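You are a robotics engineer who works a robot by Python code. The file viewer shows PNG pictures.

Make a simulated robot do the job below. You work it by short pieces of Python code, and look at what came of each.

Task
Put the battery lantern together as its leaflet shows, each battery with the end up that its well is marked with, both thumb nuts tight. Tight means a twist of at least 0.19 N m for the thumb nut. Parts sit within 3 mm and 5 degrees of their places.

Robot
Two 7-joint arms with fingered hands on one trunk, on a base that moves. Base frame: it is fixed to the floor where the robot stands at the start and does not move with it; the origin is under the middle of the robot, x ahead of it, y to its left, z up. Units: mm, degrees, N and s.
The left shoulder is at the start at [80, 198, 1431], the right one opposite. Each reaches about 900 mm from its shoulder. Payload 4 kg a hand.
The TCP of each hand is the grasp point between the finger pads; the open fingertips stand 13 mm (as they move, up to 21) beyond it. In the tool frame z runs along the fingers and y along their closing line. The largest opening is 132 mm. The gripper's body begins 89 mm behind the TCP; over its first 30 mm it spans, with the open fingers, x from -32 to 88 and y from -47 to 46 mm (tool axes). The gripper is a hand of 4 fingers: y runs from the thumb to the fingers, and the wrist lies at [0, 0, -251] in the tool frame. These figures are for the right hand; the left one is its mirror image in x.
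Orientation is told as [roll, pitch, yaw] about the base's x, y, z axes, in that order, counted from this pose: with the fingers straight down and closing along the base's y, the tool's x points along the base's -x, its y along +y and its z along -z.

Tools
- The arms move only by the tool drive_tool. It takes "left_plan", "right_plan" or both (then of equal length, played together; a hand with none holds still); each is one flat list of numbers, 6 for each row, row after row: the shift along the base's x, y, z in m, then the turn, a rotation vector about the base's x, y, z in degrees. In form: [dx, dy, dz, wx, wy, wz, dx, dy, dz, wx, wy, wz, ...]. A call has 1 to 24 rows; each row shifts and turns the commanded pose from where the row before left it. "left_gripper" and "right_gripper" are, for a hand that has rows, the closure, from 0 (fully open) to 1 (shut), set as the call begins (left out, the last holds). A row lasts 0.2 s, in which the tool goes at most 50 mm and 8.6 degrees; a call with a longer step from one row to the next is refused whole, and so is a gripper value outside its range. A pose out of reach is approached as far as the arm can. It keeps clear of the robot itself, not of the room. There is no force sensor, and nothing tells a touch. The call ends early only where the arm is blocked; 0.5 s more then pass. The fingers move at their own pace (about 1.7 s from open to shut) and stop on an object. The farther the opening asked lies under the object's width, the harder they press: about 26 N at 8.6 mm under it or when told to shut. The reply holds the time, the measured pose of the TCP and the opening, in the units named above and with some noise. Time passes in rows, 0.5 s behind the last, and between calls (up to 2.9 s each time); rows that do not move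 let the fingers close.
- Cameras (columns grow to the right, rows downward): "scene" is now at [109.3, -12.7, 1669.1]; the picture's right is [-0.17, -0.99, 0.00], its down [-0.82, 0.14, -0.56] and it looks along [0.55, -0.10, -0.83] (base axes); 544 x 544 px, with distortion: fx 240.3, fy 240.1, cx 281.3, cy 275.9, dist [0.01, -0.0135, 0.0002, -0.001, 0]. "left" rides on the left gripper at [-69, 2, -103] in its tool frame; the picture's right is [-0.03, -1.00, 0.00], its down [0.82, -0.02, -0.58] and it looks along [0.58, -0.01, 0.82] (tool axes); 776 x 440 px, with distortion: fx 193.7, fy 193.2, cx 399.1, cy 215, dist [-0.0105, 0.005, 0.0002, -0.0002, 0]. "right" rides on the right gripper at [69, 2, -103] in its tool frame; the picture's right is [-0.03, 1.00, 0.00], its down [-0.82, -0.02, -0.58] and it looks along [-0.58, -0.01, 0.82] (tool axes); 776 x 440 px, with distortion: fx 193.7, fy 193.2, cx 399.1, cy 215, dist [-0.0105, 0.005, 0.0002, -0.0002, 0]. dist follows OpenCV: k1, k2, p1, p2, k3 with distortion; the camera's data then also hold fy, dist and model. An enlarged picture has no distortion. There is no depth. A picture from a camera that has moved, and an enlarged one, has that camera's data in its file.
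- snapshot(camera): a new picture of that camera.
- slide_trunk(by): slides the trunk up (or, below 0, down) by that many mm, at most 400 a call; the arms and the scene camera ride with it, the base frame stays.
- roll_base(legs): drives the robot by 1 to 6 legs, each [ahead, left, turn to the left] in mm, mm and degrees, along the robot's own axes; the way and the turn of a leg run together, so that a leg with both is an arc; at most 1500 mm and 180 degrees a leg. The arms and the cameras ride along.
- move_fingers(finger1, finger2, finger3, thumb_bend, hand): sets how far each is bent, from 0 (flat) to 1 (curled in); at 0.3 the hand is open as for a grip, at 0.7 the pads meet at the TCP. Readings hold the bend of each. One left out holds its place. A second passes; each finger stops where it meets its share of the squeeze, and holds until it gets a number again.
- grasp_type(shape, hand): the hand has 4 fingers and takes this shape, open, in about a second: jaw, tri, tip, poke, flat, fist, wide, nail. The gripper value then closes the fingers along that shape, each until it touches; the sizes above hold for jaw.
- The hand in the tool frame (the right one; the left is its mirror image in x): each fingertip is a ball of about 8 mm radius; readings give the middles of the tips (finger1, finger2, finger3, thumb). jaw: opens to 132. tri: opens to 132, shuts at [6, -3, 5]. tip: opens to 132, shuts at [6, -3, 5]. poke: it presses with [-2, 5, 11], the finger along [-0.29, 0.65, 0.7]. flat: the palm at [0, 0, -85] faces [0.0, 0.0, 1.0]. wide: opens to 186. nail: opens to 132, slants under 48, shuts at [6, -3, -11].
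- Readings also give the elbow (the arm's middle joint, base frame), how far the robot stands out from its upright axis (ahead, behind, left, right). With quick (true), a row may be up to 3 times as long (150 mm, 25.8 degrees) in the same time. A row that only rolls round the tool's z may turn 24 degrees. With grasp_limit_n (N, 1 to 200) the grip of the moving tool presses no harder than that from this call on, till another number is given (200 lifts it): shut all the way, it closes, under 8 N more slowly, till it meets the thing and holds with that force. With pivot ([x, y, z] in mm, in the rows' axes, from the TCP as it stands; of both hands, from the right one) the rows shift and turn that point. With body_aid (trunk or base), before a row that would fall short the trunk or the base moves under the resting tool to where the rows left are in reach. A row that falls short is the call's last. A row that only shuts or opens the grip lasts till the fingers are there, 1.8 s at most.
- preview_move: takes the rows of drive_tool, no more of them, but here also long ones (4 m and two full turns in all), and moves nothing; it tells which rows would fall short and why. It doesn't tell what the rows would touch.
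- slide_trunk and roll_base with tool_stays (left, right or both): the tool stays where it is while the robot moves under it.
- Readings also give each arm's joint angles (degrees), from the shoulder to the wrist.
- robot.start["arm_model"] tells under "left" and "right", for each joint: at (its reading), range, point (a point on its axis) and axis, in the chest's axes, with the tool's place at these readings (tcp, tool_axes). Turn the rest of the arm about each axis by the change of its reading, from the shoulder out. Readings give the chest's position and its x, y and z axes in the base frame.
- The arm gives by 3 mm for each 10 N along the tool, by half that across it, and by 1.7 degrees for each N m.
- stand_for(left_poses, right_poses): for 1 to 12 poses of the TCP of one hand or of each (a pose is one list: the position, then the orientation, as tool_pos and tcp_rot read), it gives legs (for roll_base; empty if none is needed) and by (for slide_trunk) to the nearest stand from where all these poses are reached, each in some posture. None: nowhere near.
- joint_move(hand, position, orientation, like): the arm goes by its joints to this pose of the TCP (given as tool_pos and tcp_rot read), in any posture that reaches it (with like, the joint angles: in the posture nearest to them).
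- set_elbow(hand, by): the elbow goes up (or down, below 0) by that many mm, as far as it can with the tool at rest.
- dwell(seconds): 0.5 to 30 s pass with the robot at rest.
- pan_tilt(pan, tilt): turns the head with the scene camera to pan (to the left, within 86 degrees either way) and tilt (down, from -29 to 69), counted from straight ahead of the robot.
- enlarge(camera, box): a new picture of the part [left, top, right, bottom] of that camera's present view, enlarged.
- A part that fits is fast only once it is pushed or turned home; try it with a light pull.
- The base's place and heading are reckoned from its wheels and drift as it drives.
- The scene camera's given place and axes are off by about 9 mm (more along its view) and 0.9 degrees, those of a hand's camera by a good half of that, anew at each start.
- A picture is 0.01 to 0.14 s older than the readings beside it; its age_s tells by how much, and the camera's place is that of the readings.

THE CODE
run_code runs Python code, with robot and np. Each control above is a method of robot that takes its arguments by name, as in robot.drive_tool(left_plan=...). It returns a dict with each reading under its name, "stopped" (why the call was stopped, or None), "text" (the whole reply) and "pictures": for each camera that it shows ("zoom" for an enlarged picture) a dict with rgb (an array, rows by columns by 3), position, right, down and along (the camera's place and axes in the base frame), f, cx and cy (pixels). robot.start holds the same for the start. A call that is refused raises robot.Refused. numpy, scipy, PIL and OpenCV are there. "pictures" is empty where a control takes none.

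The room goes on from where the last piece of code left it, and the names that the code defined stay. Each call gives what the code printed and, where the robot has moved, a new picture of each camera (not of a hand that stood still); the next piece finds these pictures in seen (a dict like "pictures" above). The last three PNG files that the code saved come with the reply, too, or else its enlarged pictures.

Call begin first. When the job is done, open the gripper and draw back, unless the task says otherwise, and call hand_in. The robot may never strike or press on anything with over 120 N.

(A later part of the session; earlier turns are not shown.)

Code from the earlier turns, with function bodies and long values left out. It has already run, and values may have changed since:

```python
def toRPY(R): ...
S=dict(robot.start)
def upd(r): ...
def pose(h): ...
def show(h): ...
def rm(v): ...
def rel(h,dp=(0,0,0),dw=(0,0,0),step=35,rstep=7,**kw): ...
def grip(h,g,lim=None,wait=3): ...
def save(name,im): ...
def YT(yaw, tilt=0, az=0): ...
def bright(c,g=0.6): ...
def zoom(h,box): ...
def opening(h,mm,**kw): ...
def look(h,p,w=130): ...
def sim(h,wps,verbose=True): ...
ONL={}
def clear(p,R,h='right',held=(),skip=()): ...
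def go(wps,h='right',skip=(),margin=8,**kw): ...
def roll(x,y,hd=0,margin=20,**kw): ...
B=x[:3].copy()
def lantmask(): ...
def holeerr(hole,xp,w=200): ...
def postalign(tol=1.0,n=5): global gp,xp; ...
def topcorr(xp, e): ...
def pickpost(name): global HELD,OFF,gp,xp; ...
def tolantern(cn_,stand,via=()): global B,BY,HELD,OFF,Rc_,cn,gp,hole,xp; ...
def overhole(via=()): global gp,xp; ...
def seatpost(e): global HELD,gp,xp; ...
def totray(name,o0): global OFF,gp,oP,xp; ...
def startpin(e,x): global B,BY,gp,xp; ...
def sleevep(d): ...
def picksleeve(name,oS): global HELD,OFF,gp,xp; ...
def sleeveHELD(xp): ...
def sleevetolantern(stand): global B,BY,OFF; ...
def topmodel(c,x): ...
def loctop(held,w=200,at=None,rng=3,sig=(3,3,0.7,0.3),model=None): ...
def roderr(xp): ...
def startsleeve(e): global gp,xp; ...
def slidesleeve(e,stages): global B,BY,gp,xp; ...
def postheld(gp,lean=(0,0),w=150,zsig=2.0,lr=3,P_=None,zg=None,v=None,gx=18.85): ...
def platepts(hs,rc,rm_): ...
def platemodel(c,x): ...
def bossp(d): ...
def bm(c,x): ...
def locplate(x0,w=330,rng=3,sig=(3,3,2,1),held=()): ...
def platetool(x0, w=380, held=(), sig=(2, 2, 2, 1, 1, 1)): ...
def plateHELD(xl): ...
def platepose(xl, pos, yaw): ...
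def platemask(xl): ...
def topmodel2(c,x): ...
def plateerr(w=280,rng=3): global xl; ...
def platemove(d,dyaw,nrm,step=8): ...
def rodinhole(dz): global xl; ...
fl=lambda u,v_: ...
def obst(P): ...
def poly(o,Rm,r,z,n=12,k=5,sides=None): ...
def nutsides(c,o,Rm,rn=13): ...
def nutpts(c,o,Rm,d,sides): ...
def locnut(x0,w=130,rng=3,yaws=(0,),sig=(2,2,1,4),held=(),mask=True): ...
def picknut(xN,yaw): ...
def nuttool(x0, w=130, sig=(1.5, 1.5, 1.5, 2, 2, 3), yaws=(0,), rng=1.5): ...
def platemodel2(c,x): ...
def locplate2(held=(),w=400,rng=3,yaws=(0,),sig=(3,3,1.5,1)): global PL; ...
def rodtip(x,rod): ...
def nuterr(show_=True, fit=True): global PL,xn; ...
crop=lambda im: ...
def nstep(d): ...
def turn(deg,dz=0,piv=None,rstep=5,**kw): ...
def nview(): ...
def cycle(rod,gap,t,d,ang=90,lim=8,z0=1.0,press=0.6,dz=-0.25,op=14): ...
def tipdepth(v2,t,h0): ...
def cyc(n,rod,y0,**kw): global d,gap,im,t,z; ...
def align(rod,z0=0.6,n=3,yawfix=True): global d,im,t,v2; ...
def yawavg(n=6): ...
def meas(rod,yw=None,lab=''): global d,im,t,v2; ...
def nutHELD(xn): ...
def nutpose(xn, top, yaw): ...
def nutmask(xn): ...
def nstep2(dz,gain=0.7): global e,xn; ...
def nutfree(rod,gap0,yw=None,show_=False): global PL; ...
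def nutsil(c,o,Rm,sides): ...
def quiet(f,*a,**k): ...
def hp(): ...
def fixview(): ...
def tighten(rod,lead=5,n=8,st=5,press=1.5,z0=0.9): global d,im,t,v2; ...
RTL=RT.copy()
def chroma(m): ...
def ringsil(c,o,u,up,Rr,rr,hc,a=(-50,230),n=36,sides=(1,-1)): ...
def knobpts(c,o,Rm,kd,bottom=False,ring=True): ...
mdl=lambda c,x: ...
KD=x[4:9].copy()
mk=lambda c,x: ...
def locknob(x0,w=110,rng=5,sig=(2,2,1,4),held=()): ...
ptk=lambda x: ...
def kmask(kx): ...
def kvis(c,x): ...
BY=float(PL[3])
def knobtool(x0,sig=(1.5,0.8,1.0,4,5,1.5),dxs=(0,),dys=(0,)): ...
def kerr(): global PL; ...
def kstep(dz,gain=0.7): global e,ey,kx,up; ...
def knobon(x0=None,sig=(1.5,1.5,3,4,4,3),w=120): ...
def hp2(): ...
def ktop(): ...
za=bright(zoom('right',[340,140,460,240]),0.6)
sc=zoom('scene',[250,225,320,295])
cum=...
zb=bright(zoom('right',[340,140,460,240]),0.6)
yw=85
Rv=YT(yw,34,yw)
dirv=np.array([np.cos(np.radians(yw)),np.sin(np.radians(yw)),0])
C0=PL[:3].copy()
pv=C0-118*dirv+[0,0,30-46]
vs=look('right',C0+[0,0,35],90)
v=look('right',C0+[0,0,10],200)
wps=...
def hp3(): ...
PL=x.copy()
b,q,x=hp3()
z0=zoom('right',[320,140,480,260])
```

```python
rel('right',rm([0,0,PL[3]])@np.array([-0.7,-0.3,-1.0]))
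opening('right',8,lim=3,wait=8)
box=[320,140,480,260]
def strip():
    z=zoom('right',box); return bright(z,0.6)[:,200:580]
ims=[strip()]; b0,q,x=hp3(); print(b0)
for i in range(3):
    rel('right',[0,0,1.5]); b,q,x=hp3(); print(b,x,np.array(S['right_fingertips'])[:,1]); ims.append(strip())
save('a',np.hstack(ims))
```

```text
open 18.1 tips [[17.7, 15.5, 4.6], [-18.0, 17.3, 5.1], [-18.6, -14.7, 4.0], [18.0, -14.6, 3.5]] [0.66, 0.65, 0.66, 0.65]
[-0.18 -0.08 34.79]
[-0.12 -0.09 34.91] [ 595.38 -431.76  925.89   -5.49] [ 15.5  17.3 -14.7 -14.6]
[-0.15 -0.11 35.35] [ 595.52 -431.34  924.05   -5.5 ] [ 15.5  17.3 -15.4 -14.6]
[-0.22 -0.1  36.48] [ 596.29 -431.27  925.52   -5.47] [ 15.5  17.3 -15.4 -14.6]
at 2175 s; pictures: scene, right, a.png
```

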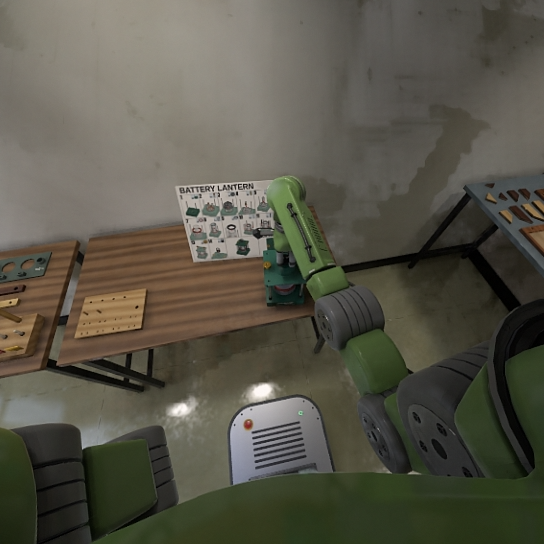

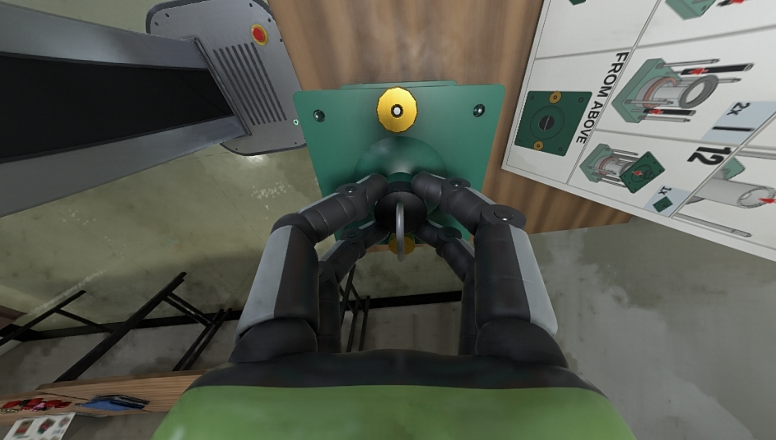

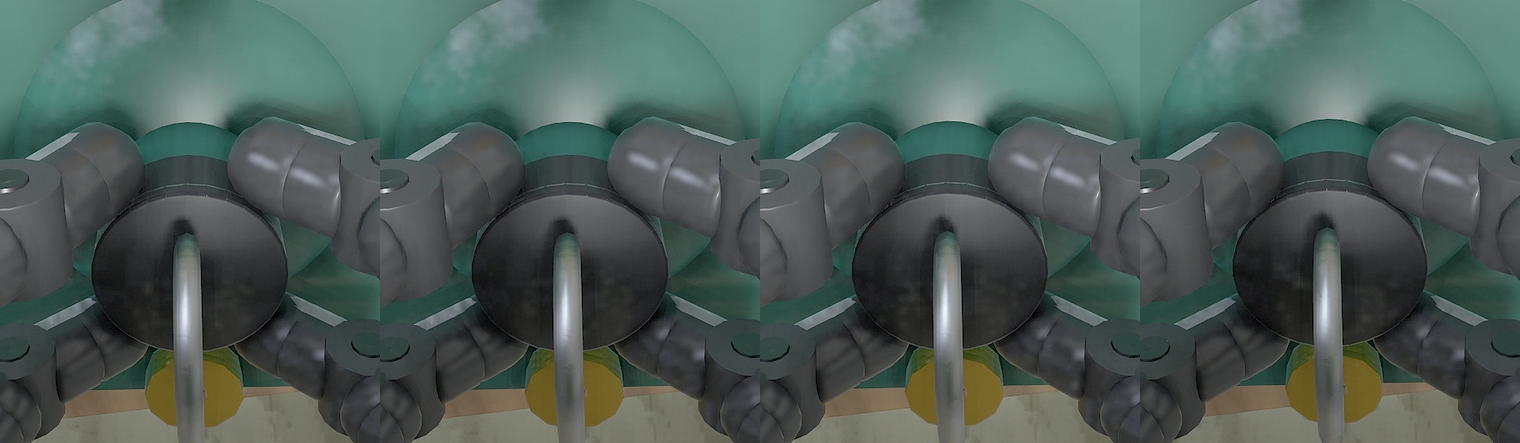

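```python
opening('right',46,lim=200,wait=2); rel('right',[0,0,75],step=15); opening('right',33,wait=0)
NL=PL[:3]+rm([0,0,PL[3]])@np.array([RTL[0],RTL[1],0]); B[:2]=PL[:2]; BY=float(PL[3]); B[2]=PL[2]-128.8
yl=BY+99.4; Rn=YT(yl)
wps=[(C0+[0,20,118],YT(0)),(NL+[0,0,105]-Rn@[19,0,0],Rn),(NL+[0,0,36]-Rn@[19,0,0],Rn)]
print(sim('right',wps,False)); go(wps,fix=1,margin=6)
_lp=locplate2
def hmask():
    p,R=pose('right'); return [('cyl',R.T@(PL[:3]+[0,0,28]-p),R.T@(PL[:3]+[0,0,80]-p),19)]
def locplate2(held=(),**kw): return _lp(list(held)+hmask(),**kw)
x,q,v,im=locplate2(nutmask(np.array([19,0,20.])),rng=4); PL=x.copy(); save('b',im)
RT=RTL.copy(); d,t,im,v2=nutfree(RT,0); save('a',im); print('nut-plate',toRPY(pose('right')[1])[2]+d[3]-PL[3])
```

```text
open 44.8 tips [[17.3, 30.5, 4.6], [-18.2, 30.8, 4.3], [-17.9, -31.3, 4.6], [16.7, -31.7, 5.1]] [0.56, 0.56, 0.56, 0.56]
open 32.0 tips [[17.7, 23.8, 4.9], [-18.6, 23.7, 4.4], [-18.3, -23.8, 5.6], [18.1, -24.2, 4.6]] [0.6, 0.61, 0.61, 0.61]
{'dmin': 485, 'dmax': 525, 'J2min': 5, 'J6min': 141, 'J7': (-104, 62), 'err': np.float64(0.0)}
clear [(10.6, 'nut+1'), (15.3, 'hanger'), (19.0, 'rod+1'), (22.8, 'plate')]
right pos [599.1, -356.6, 959.3] rot [0.1, 0.4, 93.6] open 32.0 q [-18.2, 12.1, 51.6, 43.5, 51.6, -137.0, -112.7] t 2189.4 stopped None
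plate [ 597.28 -434.05  924.03   -5.5 ] q 0.28 | nut d [0.13 0.13 0.33 0.07] q 1.00 top in tool [19.39 -1.84 19.87] tcp over plate 35.3
nut-plate 99.16561058293595
at 2189 s; pictures: scene, right, b.png, a.png
```

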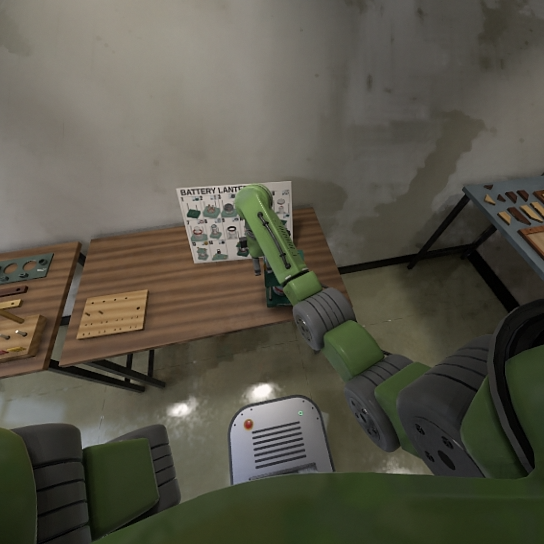

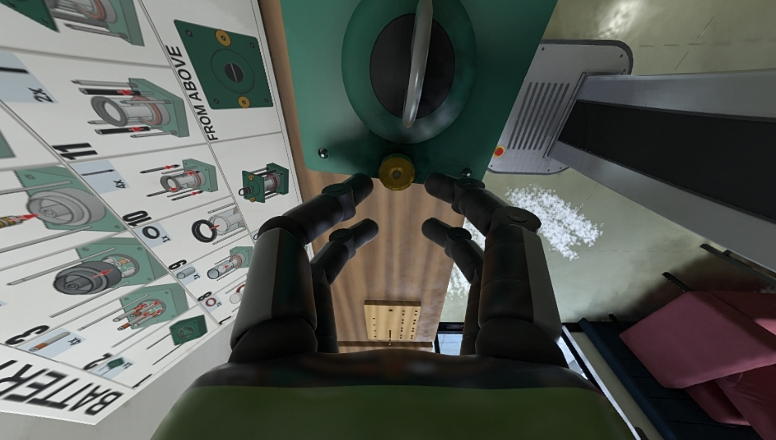

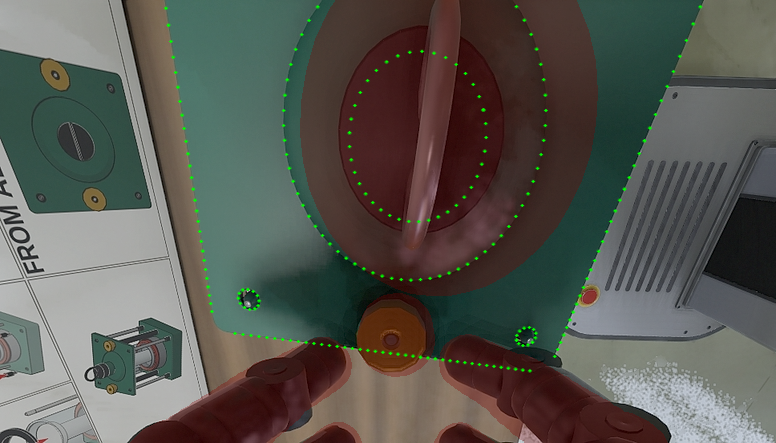

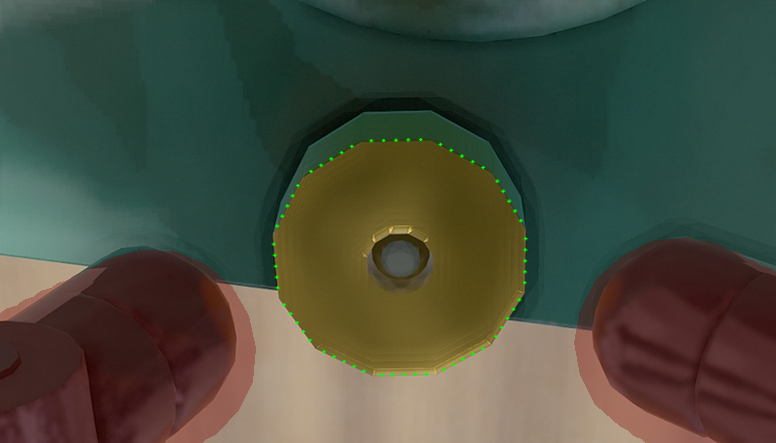

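```python
def locplate2(held=(),**kw):
    x,q,v,im=_lp(list(held)+hmask(),**kw); return x,q*1.7,v,im
for yw_ in (yl+8,yl-10,yl-28):
    Rn=YT(yw_); print(clear(NL+[0,0,14]-Rn@[19,0,0],Rn,skip=('nut+1','plate','rod+1','sleeve1','black'))[:3])
p,R=pose('right'); rel('right',R@(t-[18.9,0.3,t[2]])); rel('right',[0,0,-(t[2]-2.5)],step=5); upd(robot.dwell(seconds=0.5))
tighten(RT,n=5,z0=1.0,press=1.5)
```

```text
[(11.2, 'dome'), (17.0, 'post-11'), (19.0, 'globe')]
[(15.8, 'post-11'), (16.9, 'dome'), (16.9, 'post11')]
[(10.3, 'dome'), (18.4, 'globe'), (18.4, 'post11')]
open hand 99.00 plate -5.26 (597.2 -433.1) hand-plate 104.26 nut-hand -5.1 nut-plate 99.2 J7 -120.3 t [19.2  0.   0.4] tips [17.7 23.8  4.9] [ 18.1 -24.2   4.6]
shut hand 98.80 plate -5.38 (597.0 -432.7) hand-plate 104.18 nut-hand -5.0 nut-plate 99.1 J7 -120.3 t [19.2  0.3 -0.2] tips [18.4 18.3  4. ] [ 19.3 -16.4   2.7]
cmd -5 hand 94.30 plate -6.28 (596.1 -432.9) hand-plate 100.58 nut-hand -1.3 nut-plate 99.3 J7 -116.4 t [19.1  0.5 -0.5] tips [18.4 18.3  4. ] [ 17.5 -16.1   4.6]
cmd -10 hand 89.40 plate -5.45 (597.7 -433.0) hand-plate 94.85 nut-hand 4.1 nut-plate 98.9 J7 -112.0 t [18.8  0.5 -0.4] tips [18.4 18.3  4. ] [ 17.5 -16.1   4.6]
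cmd -15 hand 84.70 plate -5.77 (596.5 -433.2) hand-plate 90.47 nut-hand 8.1 nut-plate 98.6 J7 -107.7 t [18.7  0.5 -0.7] tips [18.4 18.3  4. ] [ 16.9 -16.    4.7]
cmd -20 hand 79.40 plate -5.47 (596.6 -433.4) hand-plate 84.87 nut-hand 14.0 nut-plate 98.8 J7 -102.9 t [22.   0.3 -0.5] tips [18.4 18.3  4. ] [ 18.1 -16.3   3.4]
open hand 79.00 plate -5.51 (597.1 -433.8) hand-plate 84.51 nut-hand 14.6 nut-plate 99.1 J7 -102.6 t [19.6  0.4  0.4] tips [18.4 24.7  4.7] [ 17.9 -24.9   4.7]
at 2202 s; pictures: scene, right, a.png
```

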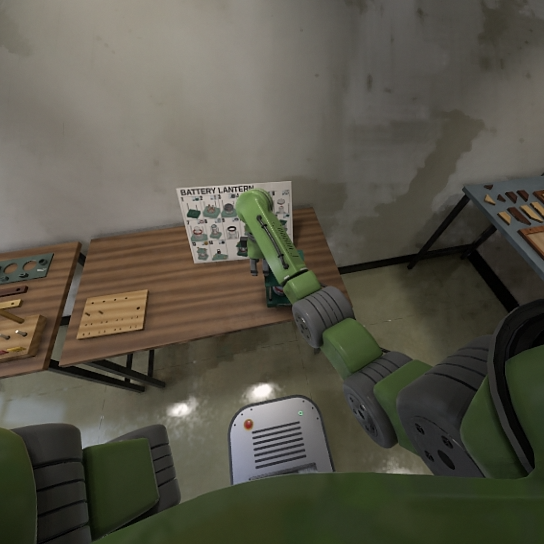

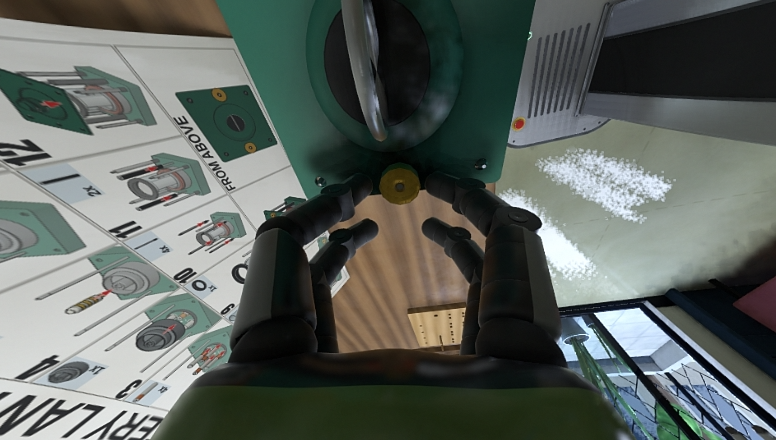

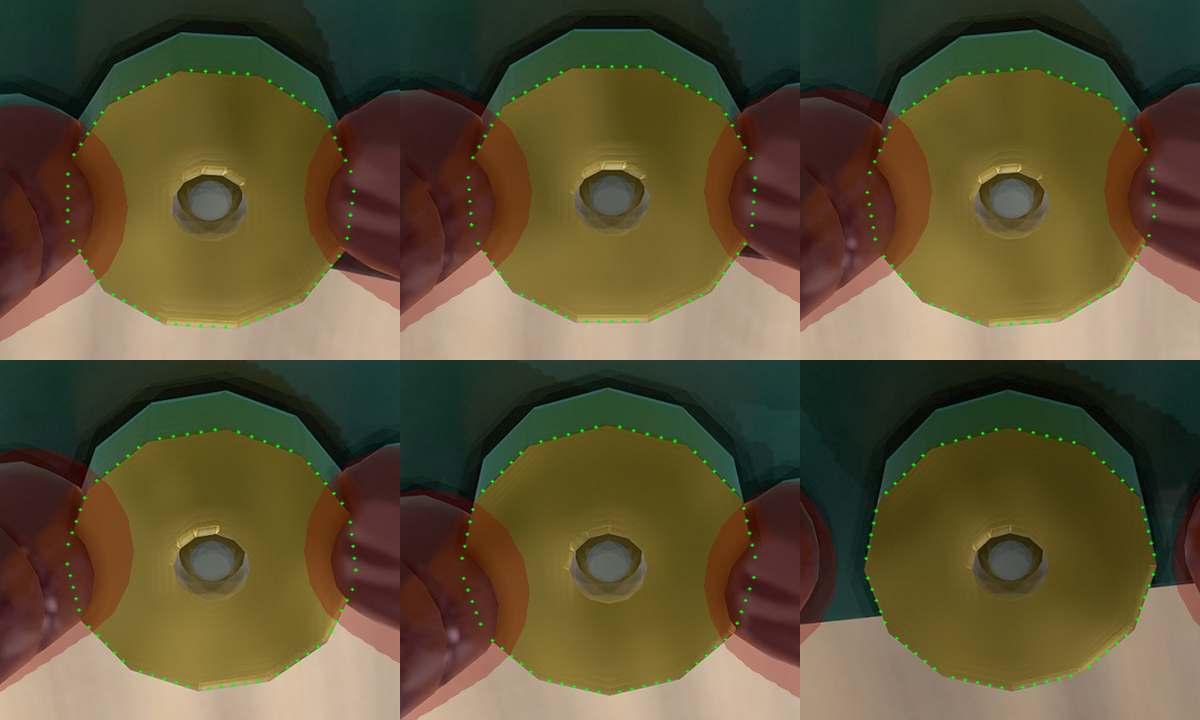

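```python
rel('right',[0,0,25],step=10); go([(pose('right')[0]+[0,30,85],pose('right')[1])],skip=('nut+1',),margin=5)
go([(np.array([600,-330,1050.]),YT(0)),(np.array([600,-330,1050.]),YT(-92))])
roll(30,-135); opening('right',100,wait=0); show('right')
Rv=YT(-94,34,-94); pv=np.array([604,-300,882.])
wps=[(np.array([605,-230,960.]),YT(-94,20,-94)),(pv+[3,35,0],Rv),(pv,Rv)]
print(sim('right',wps,False)); go(wps,fix=1)
v=look('right',NL+[0,0,8],90); save('a',bright(v,0.6)[::-1,::-1])
v=look('right',PL[:3]+[0,0,-45],330); save('b',bright(v,0.7)[::-1,::-1])
```

```text
clear [(29.6, 'rod+1'), (36.2, 'plate'), (37.7, 'post11'), (38.5, 'hanger')]
right pos [606.5, -327.2, 1049.4] rot [0.1, 0.1, 78.9] open 33.2 q [-20.8, 18.6, 65.2, 28.4, 59.3, -146.9, -88.0] t 2205.4 stopped None
clear [(56.9, 'hanger'), (93.1, 'spigot'), (96.4, 'nut+1'), (99.2, 'boss')]
right pos [598.8, -329.8, 1048.5] rot [0.3, 0.0, -91.9] open 33.2 q [-20.9, 16.5, 81.0, 10.1, 51.6, -137.0, 75.4] t 2212.8 stopped None
robot [27.7, -138.4, 1.1] [29.1, -133.8, 1346.0] None
open 99.7 tips [[17.6, 58.1, 6.5], [-18.5, 58.5, 5.1], [-17.2, -57.9, 5.5], [18.3, -57.5, 5.4]] [0.4, 0.4, 0.4, 0.4]
right pos [587.1, -140.7, 1049.0] rot [0.3, -0.1, -91.8] open 99.7 q [-20.9, 16.5, 81.0, 10.1, 51.6, -137.0, 75.3] t 2216.6 stopped None
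{'dmin': 522, 'dmax': 604, 'J2min': 17, 'J6min': 120, 'J7': (64, 74), 'err': np.float64(0.0)}
clear [(44.8, 'plate'), (45.9, 'post-11'), (49.2, 'post11'), (59.0, 'nut+1')]
right pos [604.9, -301.2, 880.0] rot [-0.1, -33.8, -94.0] open 100.0 q [-17.8, 22.2, 43.1, 18.9, 10.2, -120.6, 63.6] t 2221.6 stopped None
at 2222 s; pictures: scene, right, left, a.png, b.png
```

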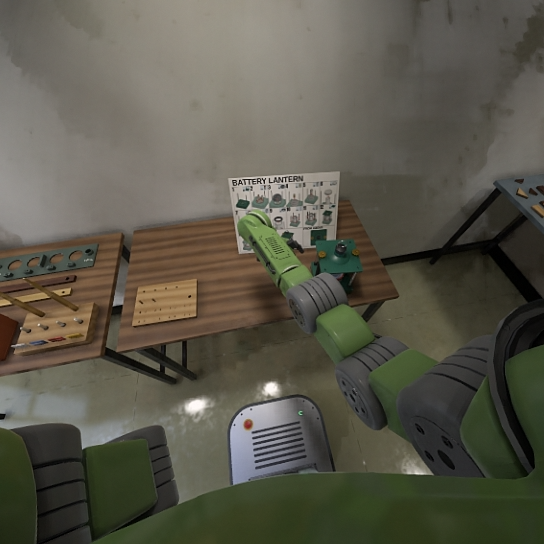

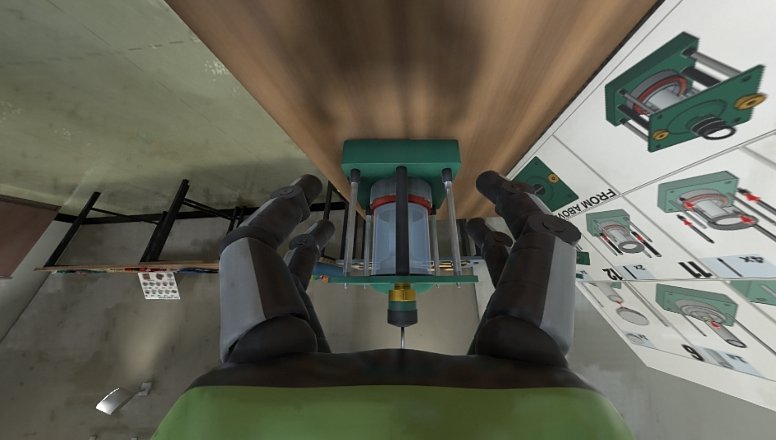

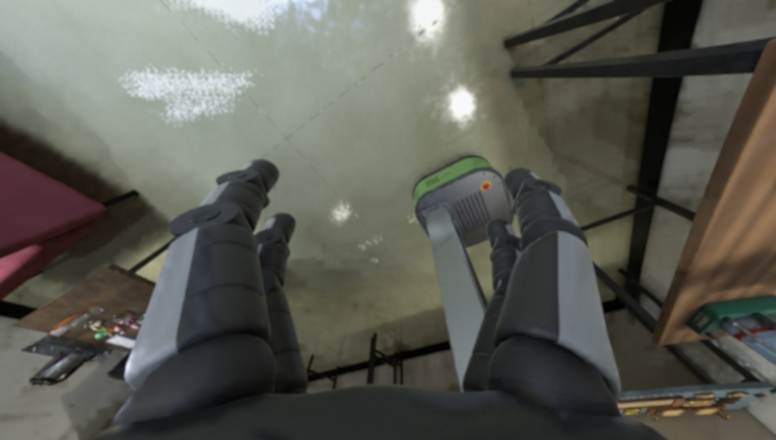

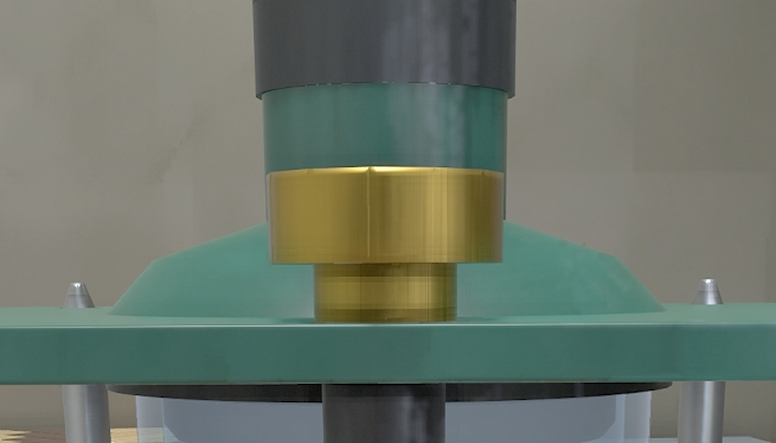

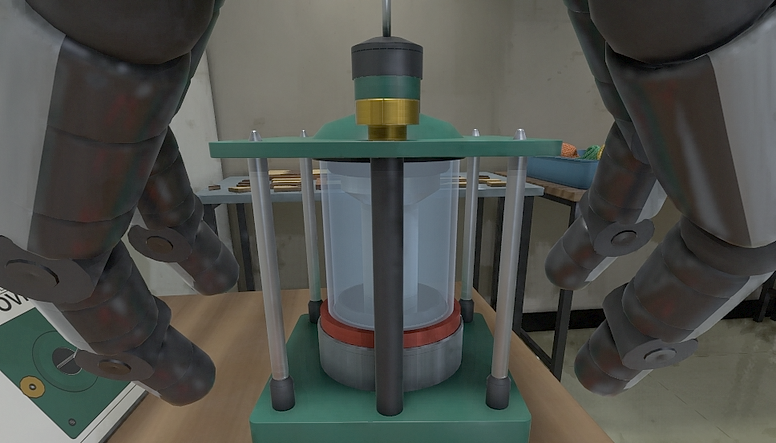

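```python
go([(pv+[3,45,5],Rv),(np.array([600,-200,980.]),YT(-94,15,-94)),(np.array([560,-150,1050.]),YT(-92))])
grip('right',0.0,lim=200,wait=1)
roll(-150,-135); show('right'); show('left')
z=look('scene',PL[:3]+[0,0,-40],90); save('a',bright(z,0.7))
```

```text
clear [(50.7, 'plate'), (52.5, 'post-11'), (55.8, 'post11'), (64.2, 'nut+1')]
right pos [562.1, -149.5, 1051.7] rot [-0.1, -0.1, -91.7] open 100.0 q [-21.1, 7.1, 87.2, 15.3, 54.8, -141.1, 78.6] t 2225.8 stopped None
open 131.9 tips [[17.2, 74.2, 6.1], [-17.6, 73.9, 6.1], [-17.8, -73.5, 5.0], [18.1, -73.8, 4.5]] [0.3, 0.3, 0.3, 0.3]
robot [-153.3, -140.1, 0.9] [-156.1, -137.2, 1348.7] None
right pos [376.8, -149.7, 1051.4] rot [0.2, 0.0, -91.7] open 131.9 q [-21.2, 7.4, 87.7, 14.7, 55.2, -141.6, 79.0] t 2229.3 stopped None
left pos [-213.0, 500.2, 976.4] rot [-0.3, 0.1, 59.2] open 131.9 q [106.1, -5.0, 96.3, 6.8, 41.9, -121.5, 83.9] t 2229.3 stopped None
at 2229 s; pictures: scene, right, left, a.png
```

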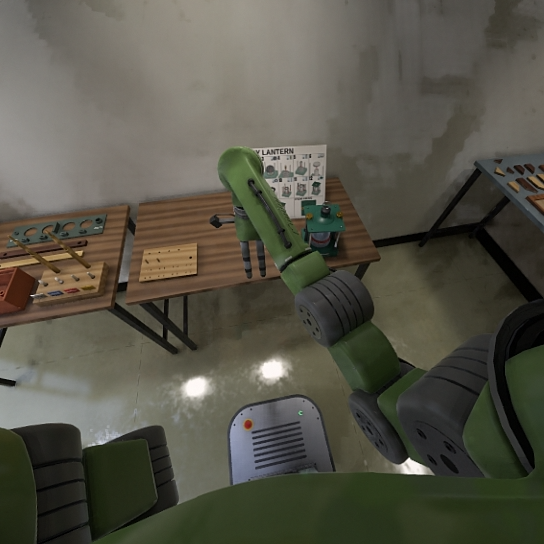

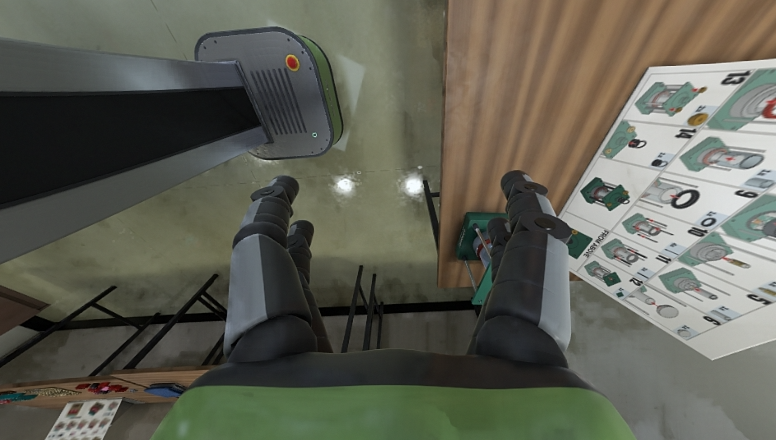

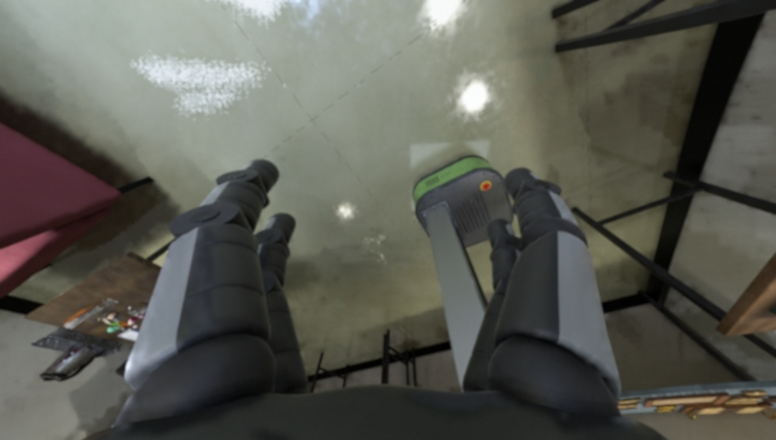

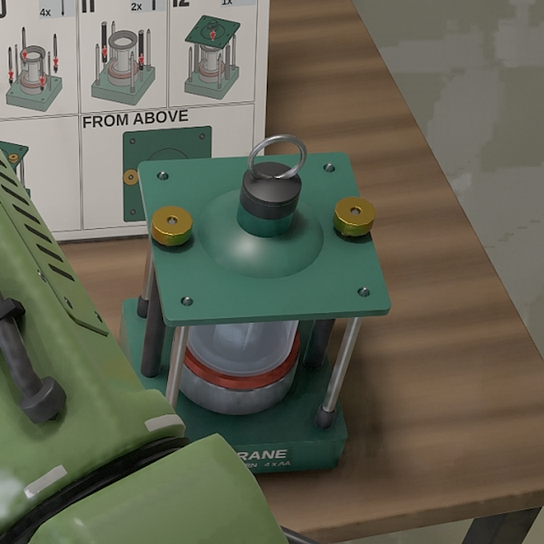

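Request:
hand_in()

```text
Handed in.
```

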